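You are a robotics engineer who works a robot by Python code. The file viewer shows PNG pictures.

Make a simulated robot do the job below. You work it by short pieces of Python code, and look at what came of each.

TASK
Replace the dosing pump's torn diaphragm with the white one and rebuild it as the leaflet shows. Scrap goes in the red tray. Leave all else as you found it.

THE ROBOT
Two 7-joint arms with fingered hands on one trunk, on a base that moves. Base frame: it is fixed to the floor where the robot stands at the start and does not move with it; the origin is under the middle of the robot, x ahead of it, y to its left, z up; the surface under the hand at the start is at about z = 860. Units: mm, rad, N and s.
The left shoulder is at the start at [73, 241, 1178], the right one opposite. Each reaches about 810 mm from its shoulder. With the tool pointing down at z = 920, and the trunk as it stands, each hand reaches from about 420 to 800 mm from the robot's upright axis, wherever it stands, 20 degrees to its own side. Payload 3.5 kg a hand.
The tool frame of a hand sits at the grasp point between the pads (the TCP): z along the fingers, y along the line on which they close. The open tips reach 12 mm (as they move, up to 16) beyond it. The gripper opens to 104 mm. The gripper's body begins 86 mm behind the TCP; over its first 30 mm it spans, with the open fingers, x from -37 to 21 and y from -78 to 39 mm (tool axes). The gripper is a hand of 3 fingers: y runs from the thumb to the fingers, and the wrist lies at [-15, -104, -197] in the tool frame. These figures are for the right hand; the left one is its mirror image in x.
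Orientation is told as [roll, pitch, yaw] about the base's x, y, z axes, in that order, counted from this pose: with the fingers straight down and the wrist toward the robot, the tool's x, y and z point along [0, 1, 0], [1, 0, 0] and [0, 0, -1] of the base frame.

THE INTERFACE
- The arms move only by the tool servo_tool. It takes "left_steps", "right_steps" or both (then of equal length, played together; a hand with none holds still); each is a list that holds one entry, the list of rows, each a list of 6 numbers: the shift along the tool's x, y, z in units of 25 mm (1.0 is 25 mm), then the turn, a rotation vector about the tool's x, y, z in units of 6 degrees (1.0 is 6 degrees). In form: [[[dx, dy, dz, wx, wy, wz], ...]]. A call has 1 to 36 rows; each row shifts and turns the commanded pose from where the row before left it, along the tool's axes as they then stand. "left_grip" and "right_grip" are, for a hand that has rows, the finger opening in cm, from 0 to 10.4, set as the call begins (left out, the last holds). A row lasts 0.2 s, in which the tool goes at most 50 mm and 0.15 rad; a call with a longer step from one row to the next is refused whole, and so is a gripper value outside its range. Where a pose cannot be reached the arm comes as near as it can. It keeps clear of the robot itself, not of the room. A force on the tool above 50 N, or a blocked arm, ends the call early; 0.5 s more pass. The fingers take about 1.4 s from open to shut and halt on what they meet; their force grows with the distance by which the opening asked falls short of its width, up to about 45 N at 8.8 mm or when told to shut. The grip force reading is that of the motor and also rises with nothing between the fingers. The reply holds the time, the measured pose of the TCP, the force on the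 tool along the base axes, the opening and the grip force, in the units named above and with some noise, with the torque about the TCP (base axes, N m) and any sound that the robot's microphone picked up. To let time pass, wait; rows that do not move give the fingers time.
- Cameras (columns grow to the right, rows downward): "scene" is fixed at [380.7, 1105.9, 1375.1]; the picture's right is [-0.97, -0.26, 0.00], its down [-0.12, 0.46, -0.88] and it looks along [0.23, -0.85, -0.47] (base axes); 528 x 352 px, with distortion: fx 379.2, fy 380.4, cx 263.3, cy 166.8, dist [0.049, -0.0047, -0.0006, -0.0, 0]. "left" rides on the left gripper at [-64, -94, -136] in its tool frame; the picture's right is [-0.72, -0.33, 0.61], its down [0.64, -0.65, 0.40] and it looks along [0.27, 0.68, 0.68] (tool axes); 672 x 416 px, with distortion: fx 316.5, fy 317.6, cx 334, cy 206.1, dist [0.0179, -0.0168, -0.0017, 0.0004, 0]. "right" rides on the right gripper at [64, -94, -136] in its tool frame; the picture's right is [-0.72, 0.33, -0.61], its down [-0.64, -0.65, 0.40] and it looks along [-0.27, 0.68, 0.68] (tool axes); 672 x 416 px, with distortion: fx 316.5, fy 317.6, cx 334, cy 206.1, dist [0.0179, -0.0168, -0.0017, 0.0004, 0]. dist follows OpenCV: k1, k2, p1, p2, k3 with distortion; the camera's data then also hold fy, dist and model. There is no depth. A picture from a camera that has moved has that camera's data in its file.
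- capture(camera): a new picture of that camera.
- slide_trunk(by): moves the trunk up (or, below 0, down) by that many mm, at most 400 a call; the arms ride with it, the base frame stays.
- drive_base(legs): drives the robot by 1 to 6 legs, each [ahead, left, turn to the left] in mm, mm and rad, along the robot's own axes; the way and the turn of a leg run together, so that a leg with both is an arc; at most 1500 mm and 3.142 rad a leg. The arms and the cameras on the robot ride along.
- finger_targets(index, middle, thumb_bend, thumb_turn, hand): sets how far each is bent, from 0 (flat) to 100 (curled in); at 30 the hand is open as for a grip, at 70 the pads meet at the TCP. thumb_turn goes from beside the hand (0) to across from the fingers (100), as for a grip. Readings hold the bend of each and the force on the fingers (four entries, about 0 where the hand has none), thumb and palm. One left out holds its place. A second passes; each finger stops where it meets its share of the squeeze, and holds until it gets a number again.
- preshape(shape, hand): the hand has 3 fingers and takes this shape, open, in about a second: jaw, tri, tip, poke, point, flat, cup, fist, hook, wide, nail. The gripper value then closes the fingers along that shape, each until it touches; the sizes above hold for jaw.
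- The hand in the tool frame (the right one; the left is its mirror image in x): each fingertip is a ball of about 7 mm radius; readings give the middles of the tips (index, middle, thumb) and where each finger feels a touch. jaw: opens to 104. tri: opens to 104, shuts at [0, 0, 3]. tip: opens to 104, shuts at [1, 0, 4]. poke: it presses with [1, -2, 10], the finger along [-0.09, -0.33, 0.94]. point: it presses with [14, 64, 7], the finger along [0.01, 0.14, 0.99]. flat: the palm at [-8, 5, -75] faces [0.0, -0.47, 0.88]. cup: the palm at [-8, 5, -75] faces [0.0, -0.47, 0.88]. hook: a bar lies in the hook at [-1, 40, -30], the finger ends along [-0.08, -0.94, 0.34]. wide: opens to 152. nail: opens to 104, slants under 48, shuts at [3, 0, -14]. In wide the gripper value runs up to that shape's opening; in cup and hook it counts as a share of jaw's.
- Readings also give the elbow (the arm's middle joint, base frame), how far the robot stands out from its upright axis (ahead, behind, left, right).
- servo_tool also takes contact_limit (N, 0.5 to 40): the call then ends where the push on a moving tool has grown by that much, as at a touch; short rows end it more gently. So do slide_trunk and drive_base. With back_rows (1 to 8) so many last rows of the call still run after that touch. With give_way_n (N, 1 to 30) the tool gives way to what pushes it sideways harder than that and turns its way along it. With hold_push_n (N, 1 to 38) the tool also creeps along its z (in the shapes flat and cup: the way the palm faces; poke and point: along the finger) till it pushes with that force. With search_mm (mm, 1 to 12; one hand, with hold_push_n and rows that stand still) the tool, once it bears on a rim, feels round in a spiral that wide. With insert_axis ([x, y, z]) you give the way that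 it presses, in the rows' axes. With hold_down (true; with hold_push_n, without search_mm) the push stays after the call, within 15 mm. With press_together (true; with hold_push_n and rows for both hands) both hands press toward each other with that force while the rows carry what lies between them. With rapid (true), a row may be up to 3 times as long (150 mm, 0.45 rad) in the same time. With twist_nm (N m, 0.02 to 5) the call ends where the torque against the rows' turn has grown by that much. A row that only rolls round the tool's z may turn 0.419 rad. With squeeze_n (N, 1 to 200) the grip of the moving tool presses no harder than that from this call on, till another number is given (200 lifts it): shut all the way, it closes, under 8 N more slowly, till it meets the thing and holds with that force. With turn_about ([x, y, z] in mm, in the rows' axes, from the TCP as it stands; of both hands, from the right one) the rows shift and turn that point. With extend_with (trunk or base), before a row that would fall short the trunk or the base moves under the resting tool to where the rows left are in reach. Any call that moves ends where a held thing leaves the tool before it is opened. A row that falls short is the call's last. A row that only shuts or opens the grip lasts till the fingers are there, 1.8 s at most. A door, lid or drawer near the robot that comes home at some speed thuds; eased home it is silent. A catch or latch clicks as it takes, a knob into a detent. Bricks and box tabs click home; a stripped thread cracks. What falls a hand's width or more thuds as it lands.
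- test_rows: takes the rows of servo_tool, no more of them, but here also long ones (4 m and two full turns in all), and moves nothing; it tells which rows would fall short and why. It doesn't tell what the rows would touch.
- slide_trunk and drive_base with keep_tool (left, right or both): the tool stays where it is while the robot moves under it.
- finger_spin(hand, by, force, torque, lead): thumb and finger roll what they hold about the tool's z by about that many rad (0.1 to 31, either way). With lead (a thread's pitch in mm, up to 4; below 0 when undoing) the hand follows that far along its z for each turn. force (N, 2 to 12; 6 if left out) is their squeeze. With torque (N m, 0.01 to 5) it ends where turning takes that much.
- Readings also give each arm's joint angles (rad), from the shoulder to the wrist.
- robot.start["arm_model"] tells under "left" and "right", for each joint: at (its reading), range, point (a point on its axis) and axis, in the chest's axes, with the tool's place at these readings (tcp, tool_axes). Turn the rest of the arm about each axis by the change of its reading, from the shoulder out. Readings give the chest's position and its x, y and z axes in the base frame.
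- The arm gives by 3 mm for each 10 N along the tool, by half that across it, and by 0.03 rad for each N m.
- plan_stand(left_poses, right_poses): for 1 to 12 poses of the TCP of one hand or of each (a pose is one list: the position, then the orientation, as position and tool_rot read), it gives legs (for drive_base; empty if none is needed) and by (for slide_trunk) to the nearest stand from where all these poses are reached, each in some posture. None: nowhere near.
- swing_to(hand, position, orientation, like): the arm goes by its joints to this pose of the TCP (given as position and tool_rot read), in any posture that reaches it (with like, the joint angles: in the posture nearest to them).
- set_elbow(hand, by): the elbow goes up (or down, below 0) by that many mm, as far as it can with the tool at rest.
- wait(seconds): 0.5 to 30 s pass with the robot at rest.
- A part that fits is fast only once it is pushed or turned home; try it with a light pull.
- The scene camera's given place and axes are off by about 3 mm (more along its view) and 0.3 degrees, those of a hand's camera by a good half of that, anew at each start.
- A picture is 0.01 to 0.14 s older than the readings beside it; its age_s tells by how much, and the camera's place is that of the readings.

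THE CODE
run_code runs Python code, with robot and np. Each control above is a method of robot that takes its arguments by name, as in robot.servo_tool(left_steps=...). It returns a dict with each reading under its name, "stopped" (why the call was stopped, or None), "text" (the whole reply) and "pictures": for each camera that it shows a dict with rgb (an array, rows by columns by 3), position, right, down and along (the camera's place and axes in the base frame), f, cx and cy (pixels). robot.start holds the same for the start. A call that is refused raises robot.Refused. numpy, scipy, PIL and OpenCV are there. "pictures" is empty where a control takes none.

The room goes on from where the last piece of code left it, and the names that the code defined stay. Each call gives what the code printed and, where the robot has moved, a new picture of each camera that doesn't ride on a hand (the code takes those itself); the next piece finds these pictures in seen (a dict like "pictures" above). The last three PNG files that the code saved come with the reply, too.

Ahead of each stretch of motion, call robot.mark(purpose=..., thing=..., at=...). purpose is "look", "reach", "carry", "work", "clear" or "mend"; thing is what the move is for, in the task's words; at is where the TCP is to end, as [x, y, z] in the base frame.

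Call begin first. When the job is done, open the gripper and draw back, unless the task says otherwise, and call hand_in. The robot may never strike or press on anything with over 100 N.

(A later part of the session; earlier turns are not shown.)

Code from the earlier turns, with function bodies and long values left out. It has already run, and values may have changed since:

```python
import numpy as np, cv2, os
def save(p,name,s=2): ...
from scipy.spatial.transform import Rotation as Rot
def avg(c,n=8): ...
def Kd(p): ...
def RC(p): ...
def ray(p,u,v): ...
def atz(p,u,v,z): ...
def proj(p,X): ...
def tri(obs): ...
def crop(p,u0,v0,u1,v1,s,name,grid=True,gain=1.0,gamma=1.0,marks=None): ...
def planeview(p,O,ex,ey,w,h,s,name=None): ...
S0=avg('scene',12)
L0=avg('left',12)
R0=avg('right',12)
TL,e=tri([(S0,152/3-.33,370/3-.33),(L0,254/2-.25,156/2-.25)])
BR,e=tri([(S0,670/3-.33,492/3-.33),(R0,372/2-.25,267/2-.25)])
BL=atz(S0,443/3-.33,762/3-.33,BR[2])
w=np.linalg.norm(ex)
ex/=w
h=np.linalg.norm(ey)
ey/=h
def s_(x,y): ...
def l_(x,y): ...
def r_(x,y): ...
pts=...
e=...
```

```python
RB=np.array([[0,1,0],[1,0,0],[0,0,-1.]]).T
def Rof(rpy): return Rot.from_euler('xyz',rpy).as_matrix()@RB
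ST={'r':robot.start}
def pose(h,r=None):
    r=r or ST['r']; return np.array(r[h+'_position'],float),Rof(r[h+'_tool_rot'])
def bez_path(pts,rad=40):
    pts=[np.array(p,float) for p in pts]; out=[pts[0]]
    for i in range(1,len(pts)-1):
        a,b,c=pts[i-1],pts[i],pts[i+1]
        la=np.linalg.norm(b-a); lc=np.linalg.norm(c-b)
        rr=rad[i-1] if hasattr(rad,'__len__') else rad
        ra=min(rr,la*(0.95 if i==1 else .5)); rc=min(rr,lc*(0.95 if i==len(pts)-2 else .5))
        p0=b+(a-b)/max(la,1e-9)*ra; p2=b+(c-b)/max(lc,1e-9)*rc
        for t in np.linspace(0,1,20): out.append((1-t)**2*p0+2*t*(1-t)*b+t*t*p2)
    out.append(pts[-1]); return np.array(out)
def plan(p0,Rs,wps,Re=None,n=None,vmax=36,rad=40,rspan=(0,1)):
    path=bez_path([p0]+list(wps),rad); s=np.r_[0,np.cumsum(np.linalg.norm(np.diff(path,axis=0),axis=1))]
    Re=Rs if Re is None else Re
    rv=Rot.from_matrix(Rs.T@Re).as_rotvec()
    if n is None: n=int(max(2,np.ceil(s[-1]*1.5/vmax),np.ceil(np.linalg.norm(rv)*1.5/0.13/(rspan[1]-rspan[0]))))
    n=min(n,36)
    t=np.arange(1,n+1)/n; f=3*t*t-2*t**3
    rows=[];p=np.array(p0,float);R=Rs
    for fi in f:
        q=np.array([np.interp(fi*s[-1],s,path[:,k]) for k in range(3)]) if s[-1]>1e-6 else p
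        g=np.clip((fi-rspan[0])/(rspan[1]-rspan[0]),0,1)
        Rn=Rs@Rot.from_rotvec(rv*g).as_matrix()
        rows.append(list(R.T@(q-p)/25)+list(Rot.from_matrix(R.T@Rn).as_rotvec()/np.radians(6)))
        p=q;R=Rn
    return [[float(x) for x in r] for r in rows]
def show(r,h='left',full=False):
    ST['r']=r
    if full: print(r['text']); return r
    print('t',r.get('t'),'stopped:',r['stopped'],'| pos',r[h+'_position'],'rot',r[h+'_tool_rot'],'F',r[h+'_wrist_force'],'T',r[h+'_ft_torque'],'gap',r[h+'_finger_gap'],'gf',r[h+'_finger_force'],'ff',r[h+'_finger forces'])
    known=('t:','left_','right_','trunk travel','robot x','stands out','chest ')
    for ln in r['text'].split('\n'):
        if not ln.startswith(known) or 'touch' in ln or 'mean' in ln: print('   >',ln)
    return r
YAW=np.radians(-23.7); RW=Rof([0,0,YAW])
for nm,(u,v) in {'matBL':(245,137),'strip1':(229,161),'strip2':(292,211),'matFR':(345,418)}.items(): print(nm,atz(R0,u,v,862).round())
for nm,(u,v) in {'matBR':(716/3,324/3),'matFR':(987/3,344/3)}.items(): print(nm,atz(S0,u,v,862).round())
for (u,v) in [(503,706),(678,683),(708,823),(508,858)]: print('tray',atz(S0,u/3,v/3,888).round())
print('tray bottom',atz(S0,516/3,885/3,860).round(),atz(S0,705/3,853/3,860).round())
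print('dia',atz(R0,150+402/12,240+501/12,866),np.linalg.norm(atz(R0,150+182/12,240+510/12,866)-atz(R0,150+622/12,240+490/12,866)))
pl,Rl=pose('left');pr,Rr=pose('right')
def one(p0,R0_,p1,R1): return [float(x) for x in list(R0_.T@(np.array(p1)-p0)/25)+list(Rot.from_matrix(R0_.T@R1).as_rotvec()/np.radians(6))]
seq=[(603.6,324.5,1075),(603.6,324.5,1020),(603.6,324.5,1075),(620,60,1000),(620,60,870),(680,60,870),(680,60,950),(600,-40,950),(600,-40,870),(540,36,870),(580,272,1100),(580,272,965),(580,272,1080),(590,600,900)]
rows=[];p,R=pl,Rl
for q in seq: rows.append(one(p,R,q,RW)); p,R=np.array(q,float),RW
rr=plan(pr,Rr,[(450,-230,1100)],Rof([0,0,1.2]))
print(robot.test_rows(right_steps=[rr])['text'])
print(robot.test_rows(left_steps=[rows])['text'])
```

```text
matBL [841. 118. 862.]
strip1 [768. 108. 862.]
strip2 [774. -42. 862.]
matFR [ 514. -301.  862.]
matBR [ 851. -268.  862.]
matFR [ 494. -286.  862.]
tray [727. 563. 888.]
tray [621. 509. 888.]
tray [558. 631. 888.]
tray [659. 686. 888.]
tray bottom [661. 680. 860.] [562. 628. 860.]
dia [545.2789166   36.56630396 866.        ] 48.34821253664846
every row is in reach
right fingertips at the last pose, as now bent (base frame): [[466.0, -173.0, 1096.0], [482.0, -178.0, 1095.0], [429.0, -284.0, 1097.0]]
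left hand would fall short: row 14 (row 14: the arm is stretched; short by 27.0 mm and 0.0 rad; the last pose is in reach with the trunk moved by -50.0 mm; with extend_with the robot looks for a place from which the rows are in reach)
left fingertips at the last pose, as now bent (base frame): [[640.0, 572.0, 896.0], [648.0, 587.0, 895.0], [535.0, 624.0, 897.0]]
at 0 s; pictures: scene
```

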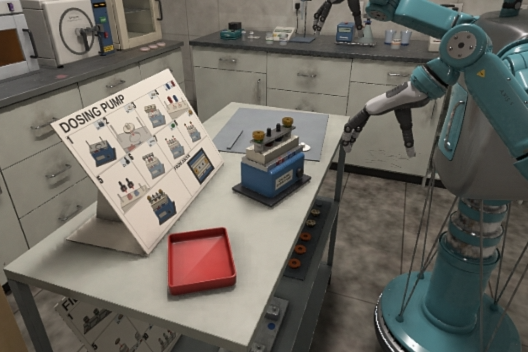

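```python
robot.mark(purpose='reach',thing='left thumb nut of the dosing pump',at=[603.6,324.5,1027])
show(robot.preshape(shape='tip',hand='left'))
pl,Rl=pose('left');pr,Rr=pose('right')
rl=plan(pl,Rl,[(520,345,1105),(603.6,324.5,1100),(603.6,324.5,1068)],RW,n=15,rad=60)
rr=plan(pr,Rr,[(450,-230,1110)],Rof([0,0,1.2]),n=15)
r=show(robot.servo_tool(left_steps=[rl],right_steps=[rr],left_grip=5.2),full=True)
LOG={}
def snap(name,c='left',n=6):
    ps=[robot.capture(camera=c)['pictures'][c] for i in range(n)]
    p=dict(ps[-1]); p['f32']=np.mean([q['rgb'].astype(np.float32) for q in ps],0); p['rgb']=np.clip(p['f32']+.5,0,255).astype(np.uint8)
    p['position']=np.mean([q['position'] for q in ps],0)
    M=np.mean([RC(q) for q in ps],0); U,_,Vt=np.linalg.svd(M); M=U@Vt
    p['right'],p['down'],p['along']=M
    p['sd']=np.std([q['position'] for q in ps],0); p['r']={k:v for k,v in ST['r'].items() if k!='pictures'}
    LOG[name]=p; return p
p=snap('L1'); print(p['position'],p['sd']); save(p,'a.png',2)
q=snap('R1','right'); save(q,'b.png',2)
```

```text
t 0.9 stopped: None | pos [341.1, 394.3, 1057.2] rot [0.0, 0.0, -0.001] F [0.2, 0.3, 0.7] T [-0.02, -0.04, -0.01] gap 102.9 gf 0.1 ff [0.0, 0.0, 0.0, 0.0, 0.0, 0.1]
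t: 4.3
left_position: [602.5, 326.0, 1067.5]
left_tool_rot: [0.002, 0.0, -0.414]
left_wrist_force: [-0.7, 0.2, 1.3]
left_ft_torque: [0.0, 0.0, -0.01]
left_finger_gap: 50.1
left_finger_force: 0.1
left_shape: tip
left_bend: [50.0, 93.0, 52.0, 100.0]
left_finger forces: [0.1, 0.0, 0.1, 0.1, 0.1, 0.0]
left_fingertips: [[0.4, 33.5, 4.4], [8.2, -3.0, -46.9], [-0.2, -32.7, 3.2]]
left_joint angles: [-0.73, 2.253, 0.805, 1.471, 2.023, -0.785, -0.033]
left_elbow: [246.5, 458.7, 1291.4]
right_position: [450.7, -228.7, 1108.7]
right_tool_rot: [-0.002, -0.005, 1.205]
right_wrist_force: [-0.6, 0.3, 0.1]
right_ft_torque: [0.01, 0.01, 0.02]
right_finger_gap: 103.5
right_finger_force: 0.1
right_shape: jaw
right_bend: [30.0, 30.0, 30.0, 97.0]
right_finger forces: [0.0, 0.0, 0.1, 0.1, 0.0, 0.0]
right_fingertips: [[7.0, 58.0, 3.2], [-10.5, 59.8, 3.4], [0.7, -58.7, 2.7]]
right_joint angles: [1.531, 1.04, -0.869, 1.888, 1.869, -1.494, -0.319]
right_elbow: [246.5, -490.8, 1159.5]
left joints allow a turn about the tool's z of: [1.047, -1.745]
right joints allow a turn about the tool's z of: [3.491, -2.443]
trunk travel left (down, up): [-275.0, 479.0]
robot x, y, heading: [1.0, -2.2, 0.001]
stands out: [654.0, 240.0, 535.0, 565.0]
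chest position: [54.4, 0.7, 1177.7]
chest axes: [[0.9886, 0.0, -0.1509], [0.0, 1.0, 0.0], [0.1509, 0.0, 0.9886]]
[ 491.   303.6 1202.3] [0.00000000e+00 5.68434189e-14 0.00000000e+00]
at 4 s; pictures: scene, a.png, b.png
```

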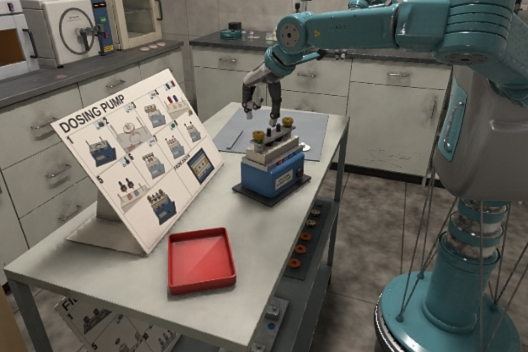

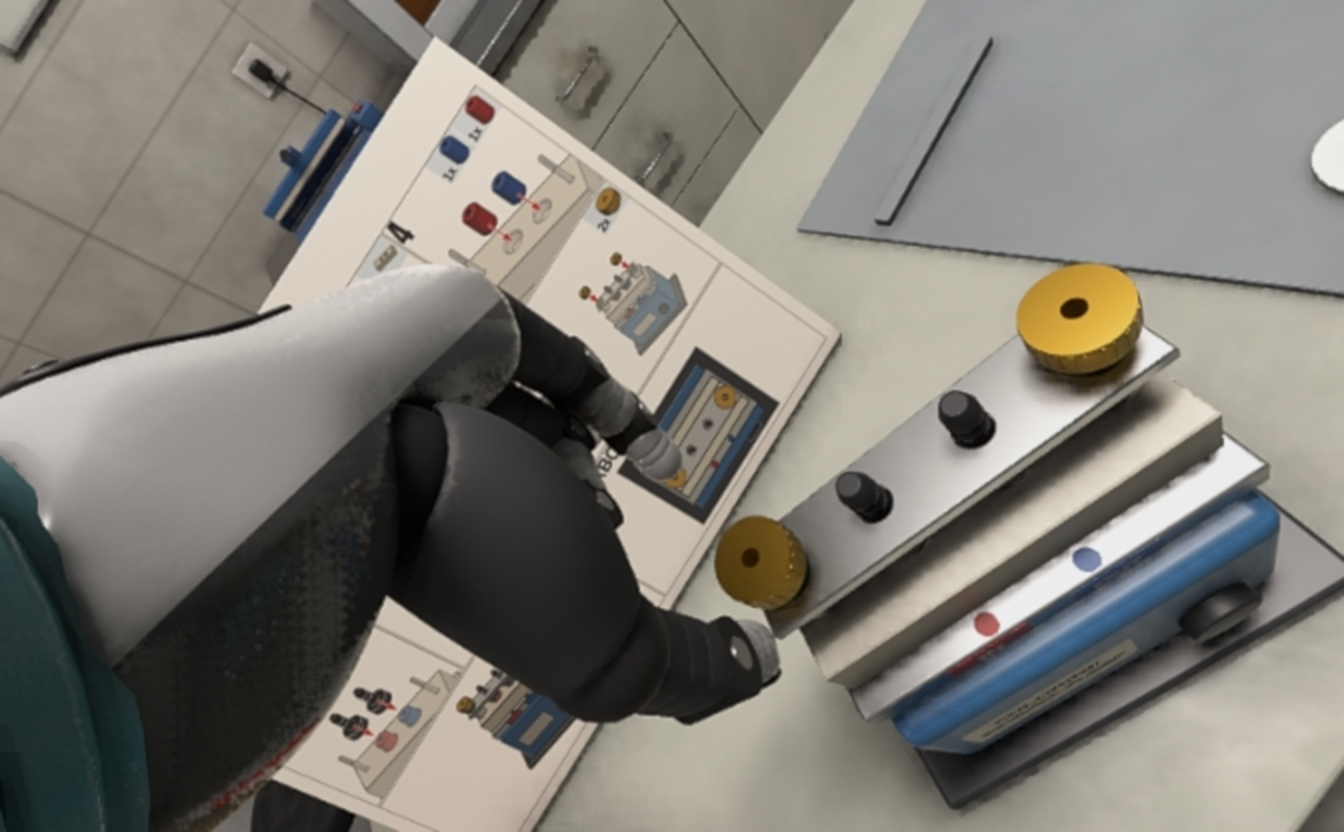

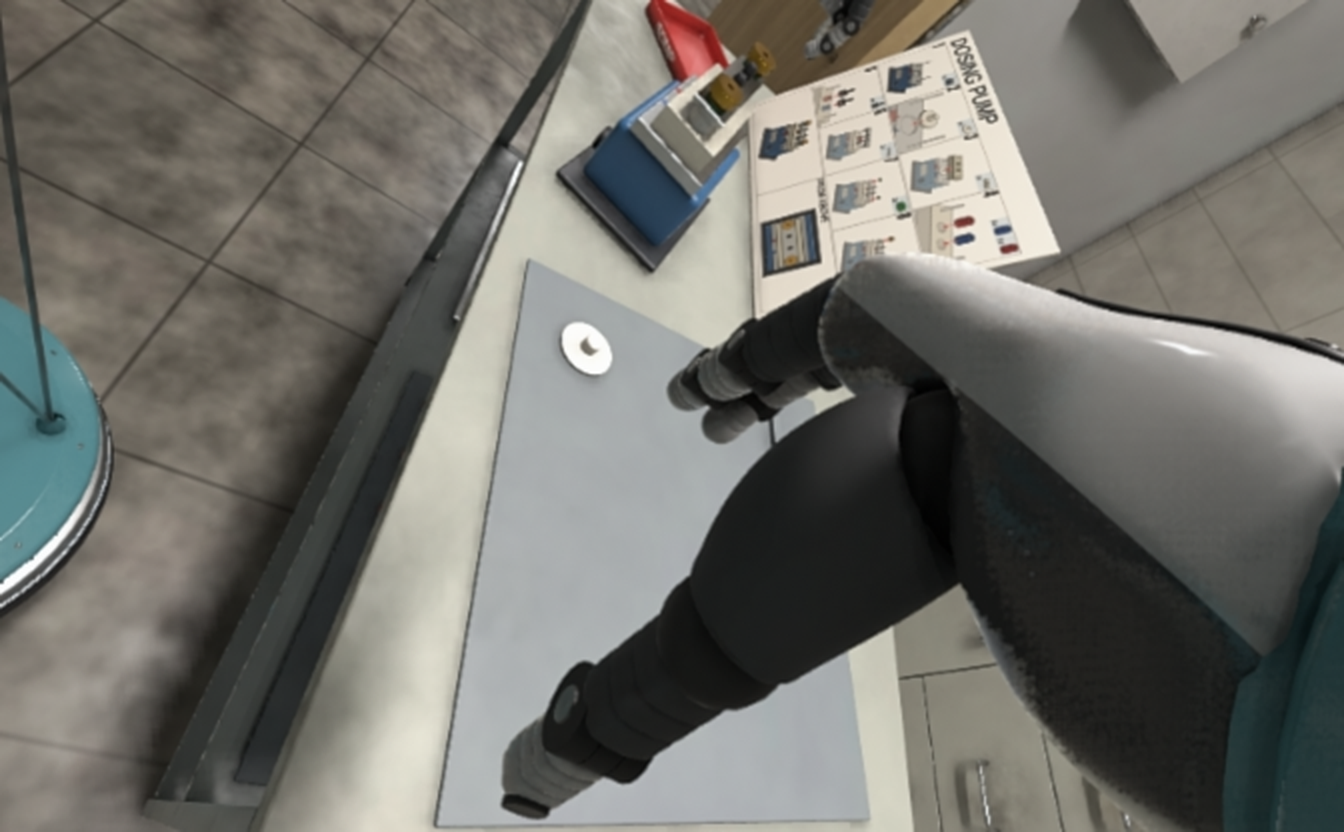

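```python
L1=LOG['L1'];R1=LOG['R1']
for p,r,h in [(L0,robot.start,'left'),(L1,L1['r'],'left'),(R0,robot.start,'right'),(R1,R1['r'],'right')]:
    t,R=pose(h,r); print(h,(R.T@(p['position']-t)).round(2),(RC(p)@R).round(4).tolist())
t,R=pose('left'); tips=t+np.array(ST['r']['left_fingertips'])@R.T
crop(L1,300,200,460,370,7,'a.png',gamma=0.8,marks=proj(L1,tips))
crop(L1,455,115,672,300,6,'b.png',gamma=0.9)
crop(R1,265,10,400,145,8,'c.png',gamma=0.8)
```

```text
left [ -64.69  -94.84 -135.  ] [[-0.7194, -0.3263, 0.6132], [0.6401, -0.654, 0.4031], [0.2695, 0.6825, 0.6793]]
left [ -65.09  -93.07 -134.93] [[-0.7186, -0.3254, 0.6146], [0.6405, -0.6539, 0.4028], [0.2708, 0.6831, 0.6783]]
right [  64.78  -94.86 -133.37] [[-0.7192, 0.328, -0.6126], [-0.6424, -0.6499, 0.4062], [-0.265, 0.6856, 0.6781]]
right [  64.08  -95.51 -135.21] [[-0.7202, 0.3264, -0.6122], [-0.6404, -0.6524, 0.4054], [-0.267, 0.684, 0.6788]]
at 4 s; pictures: a.png, b.png, c.png
```

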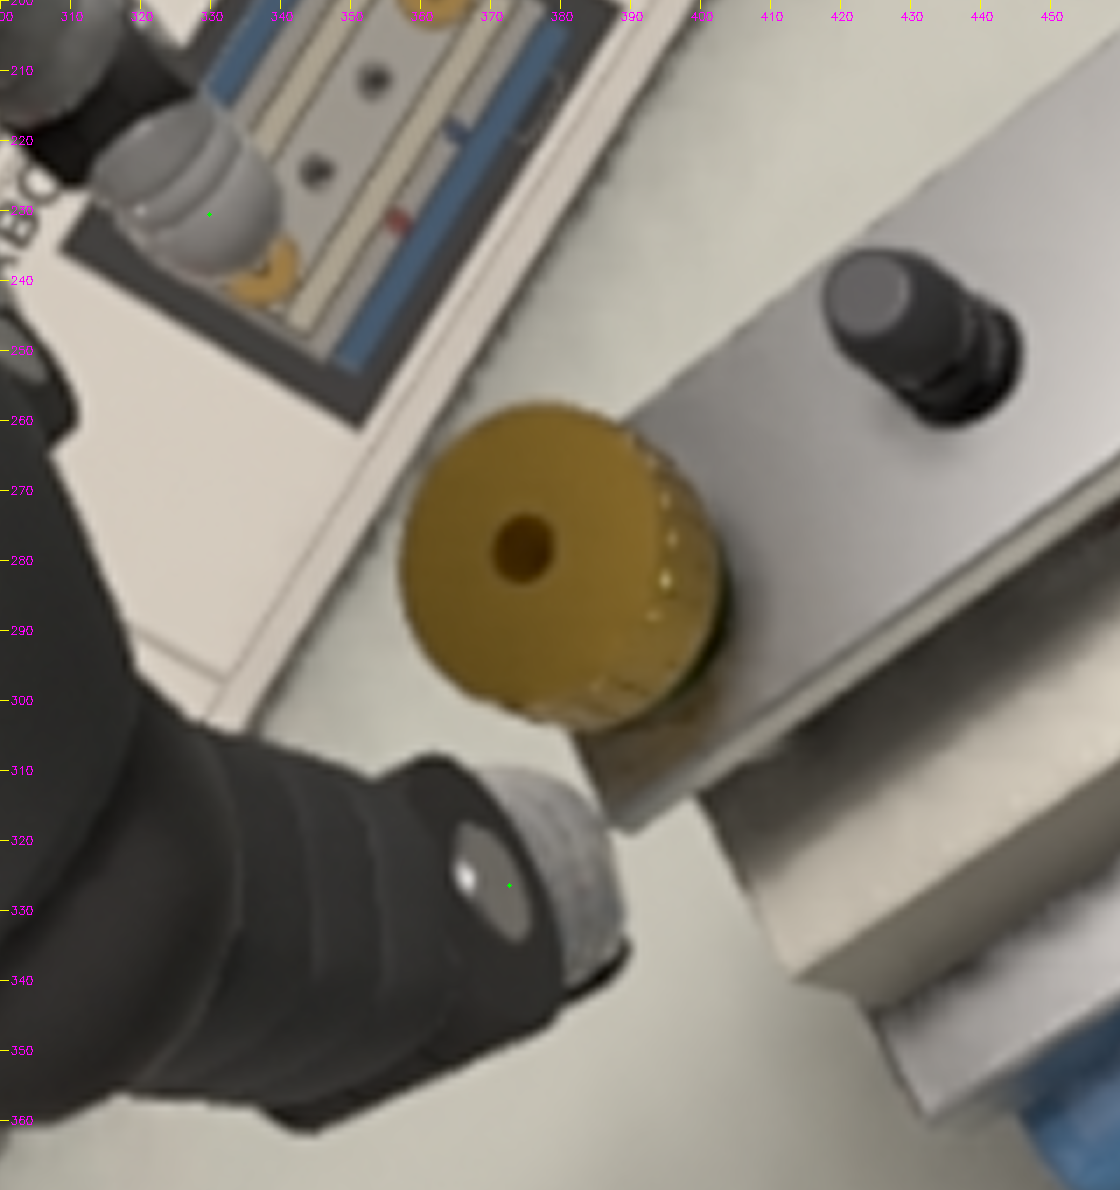

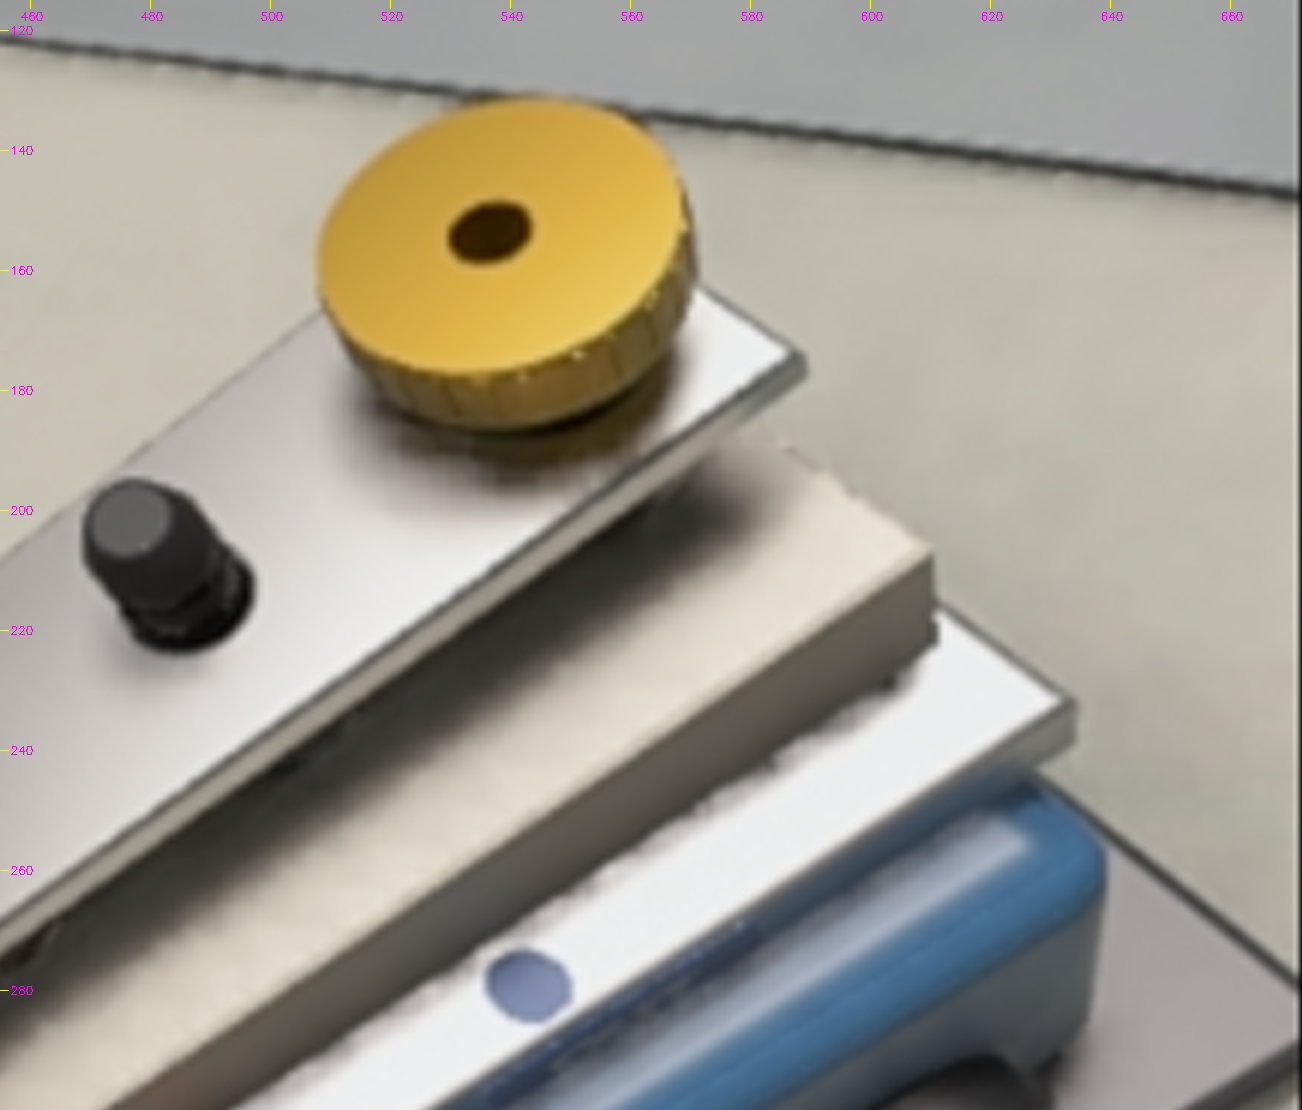

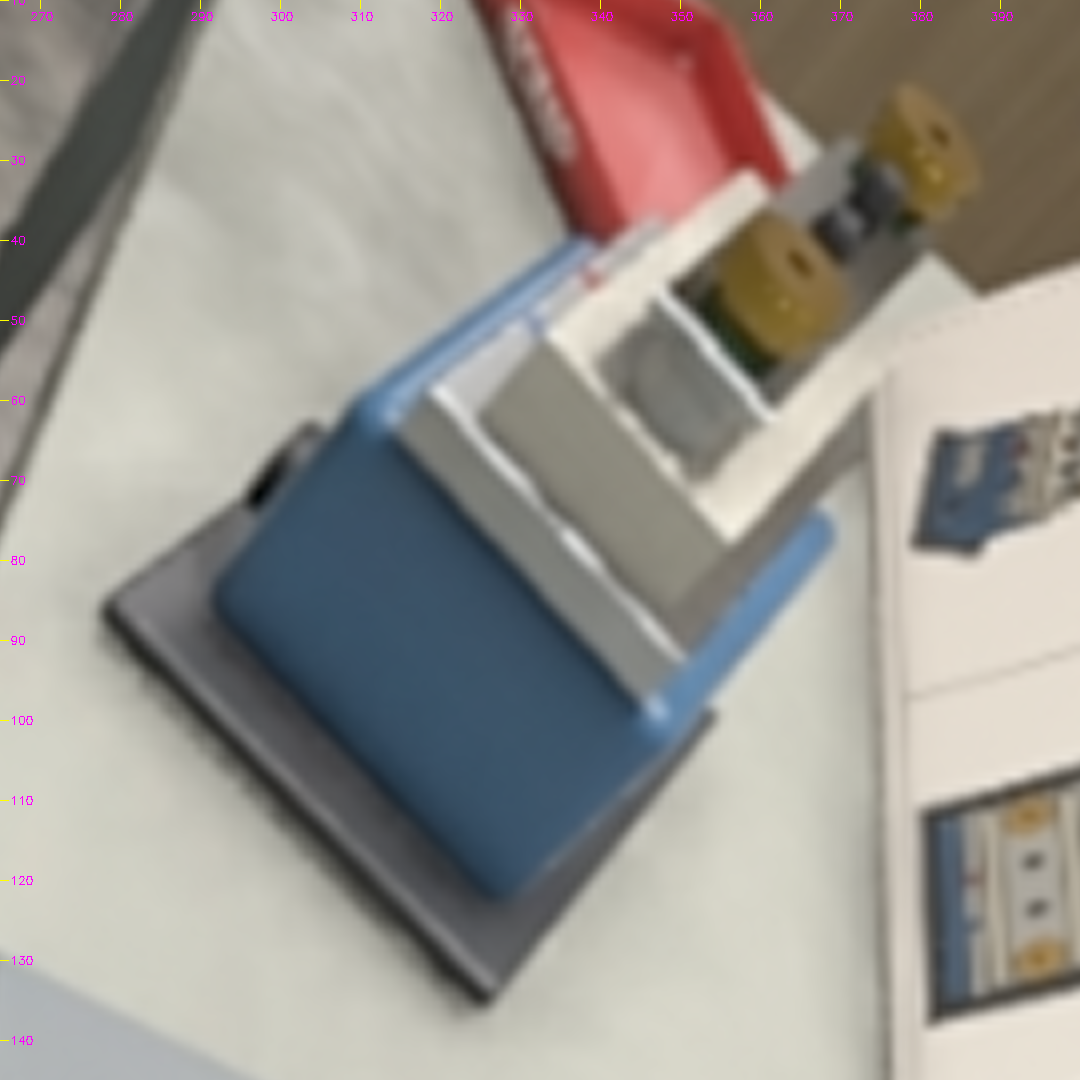

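```python
from scipy.optimize import least_squares
def a_(x,y): return (L1,300+x/7,200+y/7)
def b_(x,y): return (L1,455+x/6,115+y/6)
def c_(x,y): return (R1,265+x/8,10+y/8)
def f_(p,x,y): return (p,x/2-.25,y/2-.25)
OBS={k:list(v) for k,v in pts.items()}
OBS['nutL']+=[a_(523,549),c_(938,135)]; OBS['nutR']+=[b_(490,233),c_(799,263)]
OBS['nozL']+=[a_(868,292)]; OBS['nozR']+=[b_(131,517)]
OBS['hFL']+=[a_(793,977),c_(752,170)]; OBS['hFR']+=[b_(933,552),c_(546,338)]
OBS['hBR']=[r_(560,720),c_(731,542)]
OBS['blue']+=[b_(528,986),c_(539,321)]; OBS['red']+=[f_(L1,987,624),c_(593,280)]
OBS['dFR']+=[b_(1073,703),c_(436,390)]
OBS['pFR']+=[c_(106,603)]; OBS['pBR']+=[c_(489,992)]
OBS['bFR']=[r_(313,699),b_(800,352),c_(656,291)]; OBS['bFL']=[l_(152,457),a_(612,818)]; OBS['bBR']=[r_(511,667),c_(771,418)]
OBS['matc']+=[f_(R1,529,260)]
OBS['matBL']=[f_(R0,490,274),f_(L1,799,229)]
OBS['leafTR']=[f_(L1,436,38),f_(R1,1060,252),(S0,503/3-.33,205/3-.33)]
OBS['leafBR']=[f_(L1,840,335),f_(R0,372,265),(S0,670/3-.33,492/3-.33)]
OBS['leafTL']=[f_(R1,969,32),f_(L0,254,156),(S0,152/3-.33,370/3-.33)]
def adj(p,d):
    q=dict(p); M=Rot.from_rotvec(d[3:]).as_matrix()@RC(p); q['position']=p['position']+RC(p).T@d[:3]; q['right'],q['down'],q['along']=M; return q
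def bundle(OBS,cams):
    names=list(OBS); X0=np.array([tri(OBS[k])[0] for k in names]); nc=len(cams); ids={id(p):i for i,(p,g) in enumerate(cams)}
    def un(x): return x[:18].reshape(3,6),x[18:18+6*nc].reshape(nc,6),x[18+6*nc:].reshape(-1,3)
    sg=np.array([[2,2,3,.004,.004,.004],[1.2,1.2,1.5,.003,.003,.003],[1.2,1.2,1.5,.003,.003,.003]]); sp=np.array([.6,.6,.6,.0015,.0015,.0015])
    def res(x):
        G,D,X=un(x); C=[adj(p,G[g]+D[i]) for i,(p,g) in enumerate(cams)]; out=[(G/sg).ravel(),(D/sp).ravel()]
        for j,k in enumerate(names):
            for p,u,v in OBS[k]: out.append((proj(C[ids[id(p)]],X[j])[0]-[u,v])/0.4)
        return np.concatenate(out)
    s=least_squares(res,np.r_[np.zeros(18+6*nc),X0.ravel()],loss='soft_l1',x_scale='jac'); G,D,X=un(s.x)
    print('rms',np.sqrt(np.mean(s.fun[18+6*nc:]**2))*.4); return G,D,dict(zip(names,X))
CAMS=[(S0,0),(L0,1),(L1,1),(R0,2),(R1,2)]
G,D,XP=bundle(OBS,CAMS)
np.set_printoptions(suppress=True,precision=4,linewidth=160)
print(G,D,sep='\n')
C=(XP['nutL']+XP['nutR'])/2; d=XP['nutL']-XP['nutR']; ang=np.arctan2(d[0],d[1]); print(C,np.degrees(ang),np.linalg.norm(d))
U=np.array([np.sin(ang),np.cos(ang),0]); N=np.array([np.cos(ang),-np.sin(ang),0])
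for k,X in XP.items(): print(k,X.round(1),round((X-C)@U,1),round((X-C)@N,1))
print('nutL from L1 raw',atz(L1,*OBS['nutL'][3][1:],XP['nutL'][2]))
```

```text
rms 0.30416279493848236
[[-0.79   -0.0717 -3.056  -0.0025  0.0033  0.0062]
 [ 0.8962 -0.2759 -0.4311 -0.0002  0.002   0.0004]
 [ 0.9066 -0.2105  2.4131  0.0013 -0.0031  0.0004]]
[[-0.0665 -0.0064 -0.0865 -0.0003  0.0004  0.0005]
 [-0.3734  0.0699  0.3253  0.0001 -0.      0.0001]
 [ 0.8846 -0.1404 -0.4351 -0.0001  0.0005 -0.    ]
 [ 0.2141 -0.0571  0.0815  0.0007 -0.0004  0.0001]
 [-0.0208  0.005   0.1257 -0.0004 -0.0002  0.    ]]
[ 584.836   269.9045 1029.8132] 23.707856654836167 115.89372844768859
nutL [ 608.1  323.  1029.8] 57.9 -0.0
nutR [ 561.5  216.8 1029.8] -57.9 -0.0
nozL [ 591.9  287.  1029.2] 18.5 -0.4
nozR [ 576.7  252.3 1029.2] -19.4 -0.4
hFL [586.6 346.  985.1] 70.4 -29.0
hFR [530.1 216.7 984.4] -70.7 -28.7
hbFL [585.7 347.9 963.8] 71.8 -30.5
hbFR [530.5 216.8 961.2] -70.4 -28.4
red [560.5 301.1 960.9] 18.8 -34.8
blue [545.7 266.4 960.4] -19.0 -34.4
dFR [518.9 217.7 959.4] -74.3 -39.4
pFL [561.5 376.1 871.3] 87.8 -64.0
pFR [490.9 214.3 870.5] -88.7 -63.7
pBR [607.  164.  870.4] -88.0 62.9
matc [485.1  98.9 862.5] -196.7 -22.5
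hBR [582.4 193.3 985.6] -71.1 28.5
bFR [ 541.2  211.8 1009.2] -70.7 -16.6
bFL [ 597.7  340.4 1010. ] 69.7 -16.5
bBR [ 571.4  198.3 1009.9] -71.0 16.5
matBL [843.7 115.1 861.1] -37.7 299.3
leafTR [ 901.9  183.9 1124.8] 48.8 324.9
leafBR [755.4 186.6 861.6] -7.7 189.6
leafTL [ 903.9  602.3 1125.9] 432.6 158.4
nutL from L1 raw [ 609.2966  324.0081 1029.8256]
at 4 s; pictures: none, as the robot has not moved
```

```python
CMD={'p':np.array([603.6,324.5,1068.]),'R':RW.copy()}
def mv(wps,Re=None,grip=None,n=None,vmax=36,rad=40,rspan=(0,1),still=0,**kw):
    rows=plan(CMD['p'],CMD['R'],wps,Re,n=n,vmax=vmax,rad=rad,rspan=rspan)+[[0.]*6]*still
    if grip is not None: kw['left_grip']=grip
    r=show(robot.servo_tool(left_steps=[rows],**kw))
    if r['stopped'] or 'hold_push_n' in kw:
        CMD['p']=np.array(r['left_position'],float)
    else: CMD['p']=np.array(wps[-1],float)
    if Re is not None: CMD['R']=Re.copy()
    print('   cmd',CMD['p'].round(1),'err',(np.array(r['left_position'])-CMD['p']).round(1))
    return r
mv([(608.9,322.8,1055),(608.9,322.8,1028)],n=6,rad=12,still=2)
p=snap('L2'); t,R=pose('left'); tips=t+np.array(ST['r']['left_fingertips'])@R.T
print(ST['r']['left_fingertips'],(R.T@(p['position']-t)).round(2))
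crop(p,290,200,430,350,7,'a.png',gamma=0.8,marks=proj(p,tips))
```

```text
t 6.0 stopped: None | pos [607.4, 323.8, 1026.3] rot [0.002, 0.0, -0.414] F [0.2, -0.5, 1.4] T [0.04, -0.01, 0.0] gap 50.1 gf 0.0 ff [0.0, 0.1, 0.0, 0.0, 0.1, 0.1]
   > left_mean force: [0.08, 0.43, -0.28]
   > right_mean force: [0.37, 0.48, -0.23]
   > left joints allow a turn about the tool's z of: [1.047, -1.571]
   cmd [ 608.9  322.8 1028. ] err [-1.5  1.  -1.7]
[[0.4, 33.5, 4.4], [8.2, -3.0, -46.9], [-0.2, -32.7, 3.2]] [ -64.28  -92.22 -135.53]
at 6 s; pictures: scene, a.png
```

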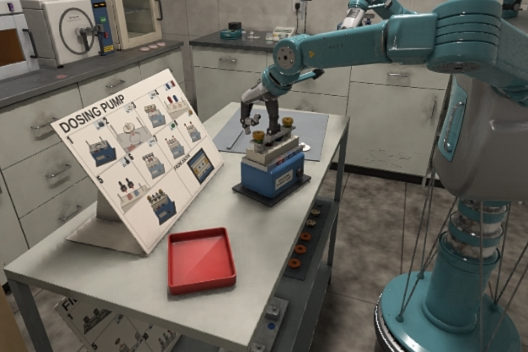

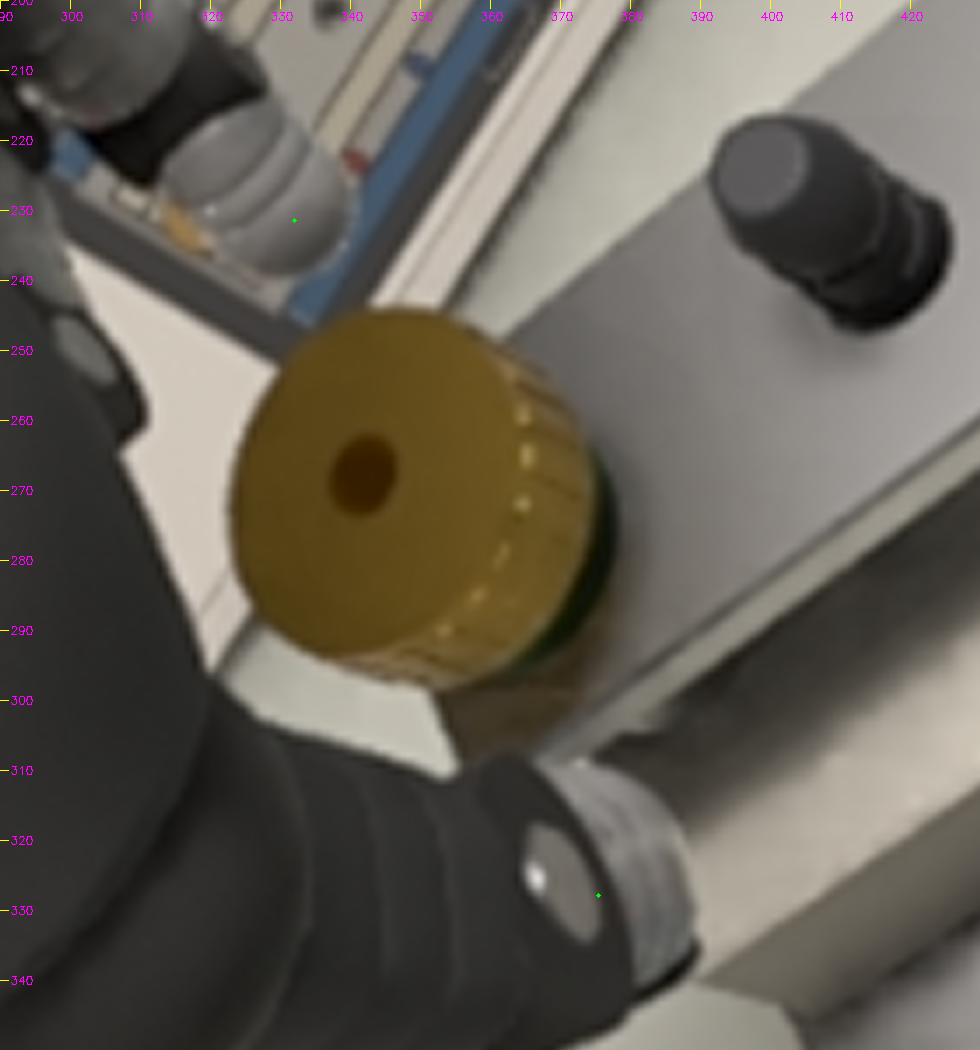

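```python
L2=LOG['L2']
Ms=[RC(p)@pose('left',r)[1] for p,r in [(L0,robot.start),(L1,L1['r']),(L2,L2['r'])]]
M=np.mean(Ms,0);u_,_,v_=np.linalg.svd(M);M=u_@v_
TC=dict(L2); TC['position']=np.array([-64.3,-93.7,-135.6]); TC['right'],TC['down'],TC['along']=M
print(proj(TC,ST['r']['left_fingertips']))
TC2=adj(TC,G[1]); print(proj(TC2,ST['r']['left_fingertips']),TC2['position'])
for T in (TC,TC2):
    print([atz(T,341.9,267.9,z).round(1) for z in (-1.8,-3)],[atz(T,290+761/7,200+162/7,z).round(1) for z in (-1.2,-2.4)])
    print('L1',atz(T,*OBS['nutL'][3][1:],38).round(1),atz(T,*OBS['nutR'][2][1:],38).round(1))
# two-view: pure 40 mm descent plus known shift
for T in (TC,TC2):
    T1=dict(T); T1['position']=T['position']+RW.T@np.array([-5.3,1.7,40])
    print(tri([(T,341.9,267.9),(T1,*OBS['nutL'][3][1:])]),tri([(T,290+761/7,200+162/7),(T1,*OBS['nozL'][3][1:])]))
```

```text
[[330.9802 229.5826]
 [273.3489 257.3829]
 [373.9498 324.7025]]
[[330.1944 230.0275]
 [272.1741 257.8579]
 [372.5877 325.0525]] [ -65.2378  -94.1053 -135.4535]
[array([ 1. ,  1.2, -1.8]), array([ 0.4,  0.4, -3. ])] [array([-38.6,   1. ,  -1.2]), array([-38.8,   0.2,  -2.4])]
L1 [ 1.9  7.  38. ] [-114.8    7.2   38. ]
[array([ 0.3,  1. , -1.8]), array([-0.3,  0.2, -3. ])] [array([-39.3,   0.8,  -1.2]), array([-39.6,  -0. ,  -2.4])]
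L1 [ 1.2  6.9 38. ] [-115.4    7.1   38. ]
(array([2.4573, 3.2978, 1.112 ]), [array([-0.,  0.]), array([ 0., -0.])]) (array([-37.8076,   3.2176,   1.974 ]), [array([-0.2,  0.3]), array([ 0.2, -0.3])])
(array([1.981 , 3.3809, 1.5257]), [array([-0.,  0.]), array([ 0., -0.])]) (array([-38.3947,   3.3982,   2.5173]), [array([-0.3,  0.3]), array([ 0.2, -0.3])])
at 6 s; pictures: none, as the robot has not moved
```

```python
robot.mark(purpose='work',thing='left thumb nut: unscrew',at=[608.9,322.8,1036])
r=show(robot.finger_spin(hand='left',by=-6.3,force=8,lead=-1.0))
print(r['left_fingertips'])
p=snap('L3'); crop(p,290,200,430,350,7,'a.png',gamma=0.8)
```

```text
t 64.1 stopped: None | pos [608.3, 323.7, 1029.8] rot [-0.006, 0.006, 0.645] F [0.4, 0.8, 0.2] T [-0.01, 0.02, 0.0] gap 35.5 gf 0.1 ff [0.1, 0.1, 0.0, 0.0, 0.0, 0.1]
   > left_mean force: [-0.01, -0.03, -0.28]
   > right_mean force: [-0.16, -0.26, 0.22]
   > fingers rolled: -6.301
   > strokes: 6
[[-0.5, 24.5, 4.2], [8.1, -3.9, -46.5], [0.8, -25.3, 3.5]]
at 64 s; pictures: scene, a.png
```

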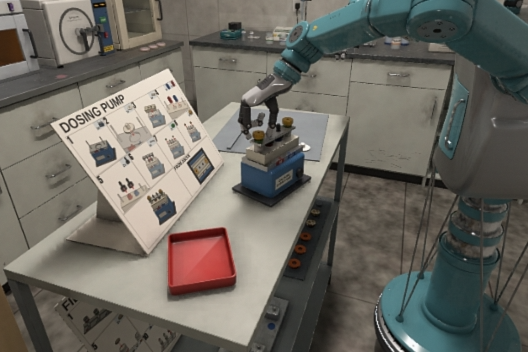

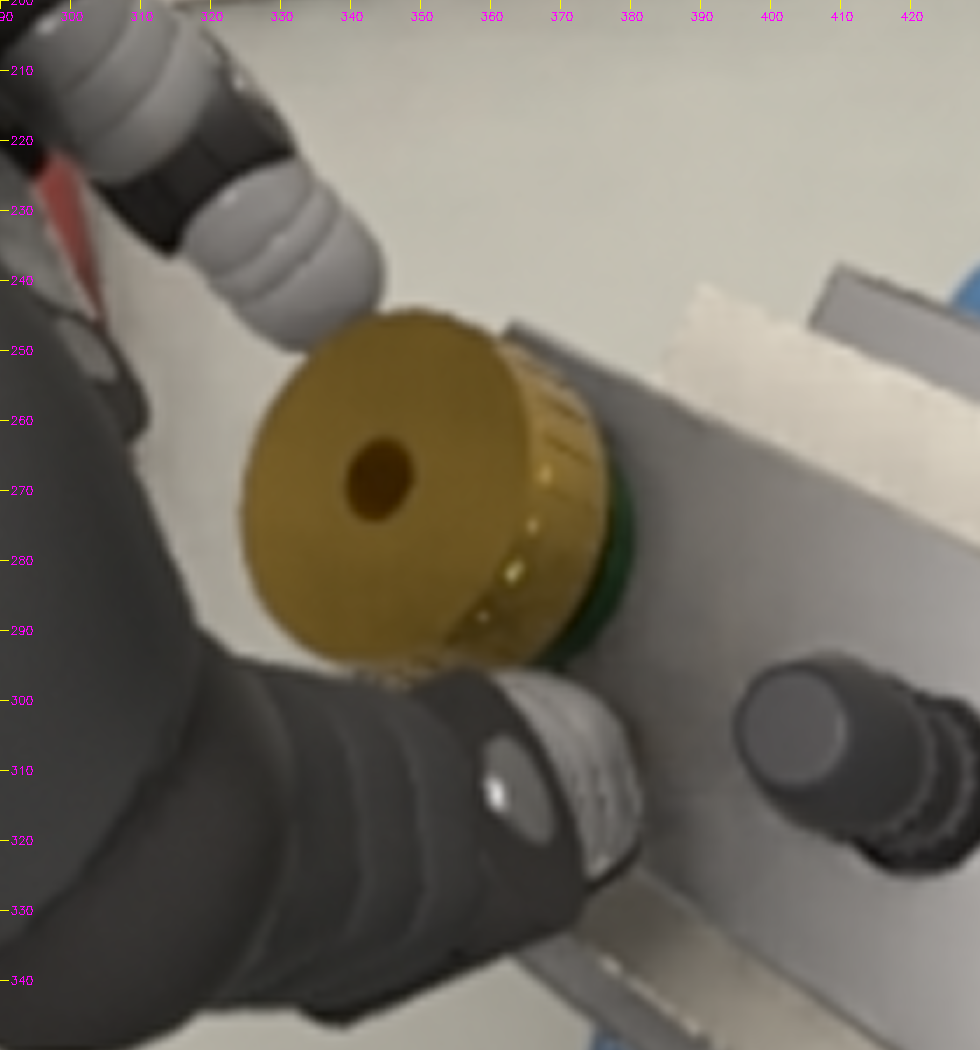

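```python
L3=LOG['L3']; print(ST['r']['text'])
crop(L3,300,220,672,416,3.6,'a.png',gamma=0.8)
q=snap('R2','right'); crop(q,340,10,400,70,14,'b.png',gamma=0.8); crop(R1,340,10,400,70,14,'c.png',gamma=0.8)
```

```text
t: 64.1
left_position: [608.3, 323.7, 1029.8]
left_tool_rot: [-0.006, 0.006, 0.645]
left_wrist_force: [0.4, 0.8, 0.2]
left_mean force: [-0.01, -0.03, -0.28]
left_ft_torque: [-0.01, 0.02, 0.0]
left_finger_gap: 35.5
left_finger_force: 0.1
left_shape: tip
left_bend: [56.0, 93.0, 57.0, 100.0]
left_finger forces: [0.1, 0.1, 0.0, 0.0, 0.0, 0.1]
left_fingertips: [[-0.5, 24.5, 4.2], [8.1, -3.9, -46.5], [0.8, -25.3, 3.5]]
left_joint angles: [-0.771, 2.499, 0.707, 1.592, 1.412, -1.073, 1.571]
left_elbow: [284.0, 405.6, 1320.2]
right_position: [450.8, -228.6, 1108.9]
right_tool_rot: [-0.002, -0.003, 1.203]
right_wrist_force: [0.0, -0.3, 0.8]
right_mean force: [-0.16, -0.26, 0.22]
right_ft_torque: [0.02, 0.02, -0.05]
right_finger_gap: 103.5
right_finger_force: 0.1
right_shape: jaw
right_bend: [30.0, 30.0, 30.0, 97.0]
right_finger forces: [0.1, 0.0, 0.0, 0.0, 0.0, 0.0]
right_fingertips: [[7.0, 58.0, 3.2], [-10.5, 59.8, 3.4], [0.7, -58.7, 2.7]]
right_joint angles: [1.511, 1.044, -0.878, 1.89, 1.861, -1.48, -0.326]
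right_elbow: [245.3, -489.1, 1164.7]
trunk travel left (down, up): [-278.0, 476.0]
robot x, y, heading: [1.0, -2.2, 0.001]
stands out: [654.0, 240.0, 484.0, 565.0]
chest position: [52.1, -0.9, 1184.8]
chest axes: [[0.9894, 0.0, -0.145], [0.0, 1.0, 0.0], [0.145, 0.0, 0.9894]]
fingers rolled: -6.301
strokes: 6
at 64 s; pictures: a.png, b.png, c.png
```

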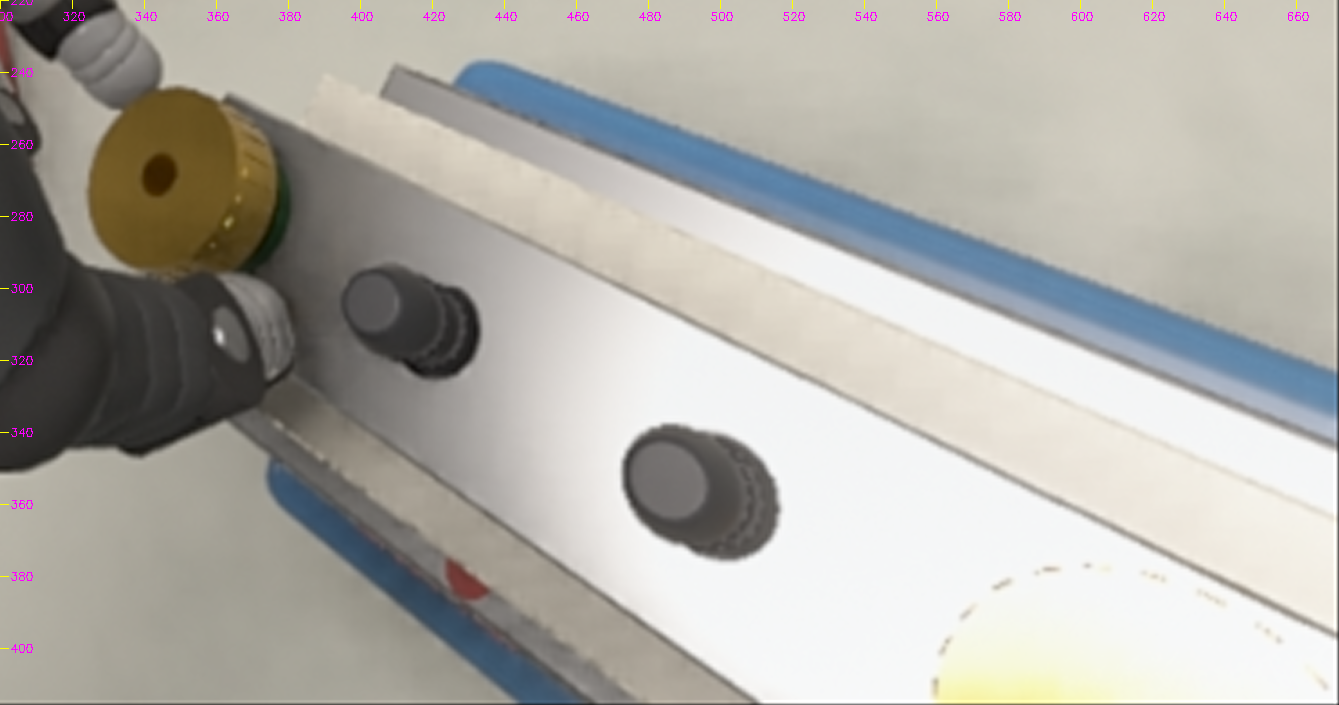

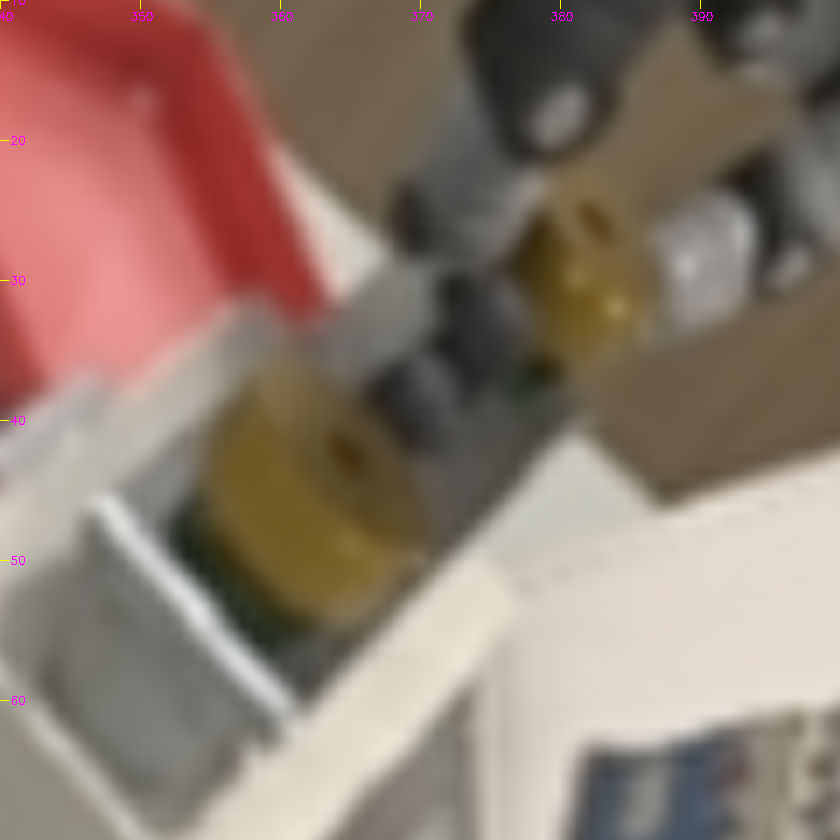

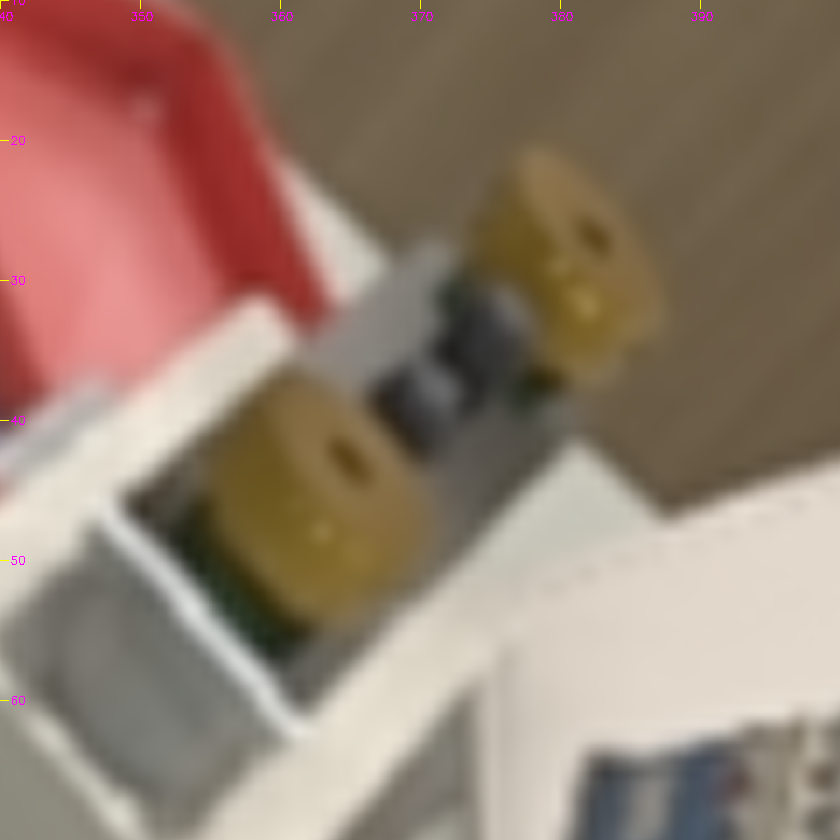

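```python
C0=np.array([C[0],C[1],0.])
def PW(u,n,z): return C0+u*U+n*N+np.array([0,0,z])
def PL(X): X=np.array(X)-C0; return np.array([X@U,X@N,X[2]])
def pnp(p,cor,sp=1.2,sr=0.0025):
    q0=adj(p,G[1])
    def res(d):
        q=adj(q0,d); return np.r_[d[:3]/sp,d[3:]/sr,np.concatenate([(proj(q,X)[0]-uv)/0.5 for X,uv in cor])]
    s=least_squares(res,np.zeros(6),x_scale=[1,1,1,.003,.003,.003]); print('pnp',s.x.round(4),(s.fun[6:]*.5).round(1)); return adj(q0,s.x)
def zonaxis(q,uv,X):
    zs=np.linspace(X[2]-30,X[2]+30,1201); e=np.linalg.norm(proj(q,np.c_[np.full_like(zs,X[0]),np.full_like(zs,X[1]),zs])-uv,axis=1); i=e.argmin(); return zs[i],e[i]
g=lambda x,y:np.array([300+x/3.6,220+y/3.6]); h_=lambda x,y:np.array([290+x/7,200+y/7])
q=pnp(L3,[(PW(18.6,-.4,1029.2),h_(793,729)),(PW(-19.4,-.4,1029.2),g(667,478)),(PW(70,16.5,1009.8),h_(512,320)),(PW(70.4,28.7,985),h_(703,283)),(PW(74.3,39.4,960),h_(840,262)),(PW(18.8,-34.7,960.7),g(467,578))])
print(zonaxis(q,h_(380,479),XP['nutL']))
q=pnp(L2,[(PW(18.6,-.4,1029.2),h_(761,162))]); print(zonaxis(q,h_(363,475),XP['nutL']))
```

```text
pnp [-2.1158  1.072   2.0911 -0.0026 -0.     -0.0002] [-0.6 -0.2 -0.1  0.7  0.  -0.3  0.5  0.6 -0.3  0.1  0.4 -1.1]
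(np.float64(1030.2255782165312), np.float64(0.370689919198342))
pnp [ 0.4115  0.3054 -0.1007  0.0002 -0.0003 -0.    ] [0. 0.]
(np.float64(1029.5255782165311), np.float64(0.2258746167337592))
at 64 s; pictures: none, as the robot has not moved
```

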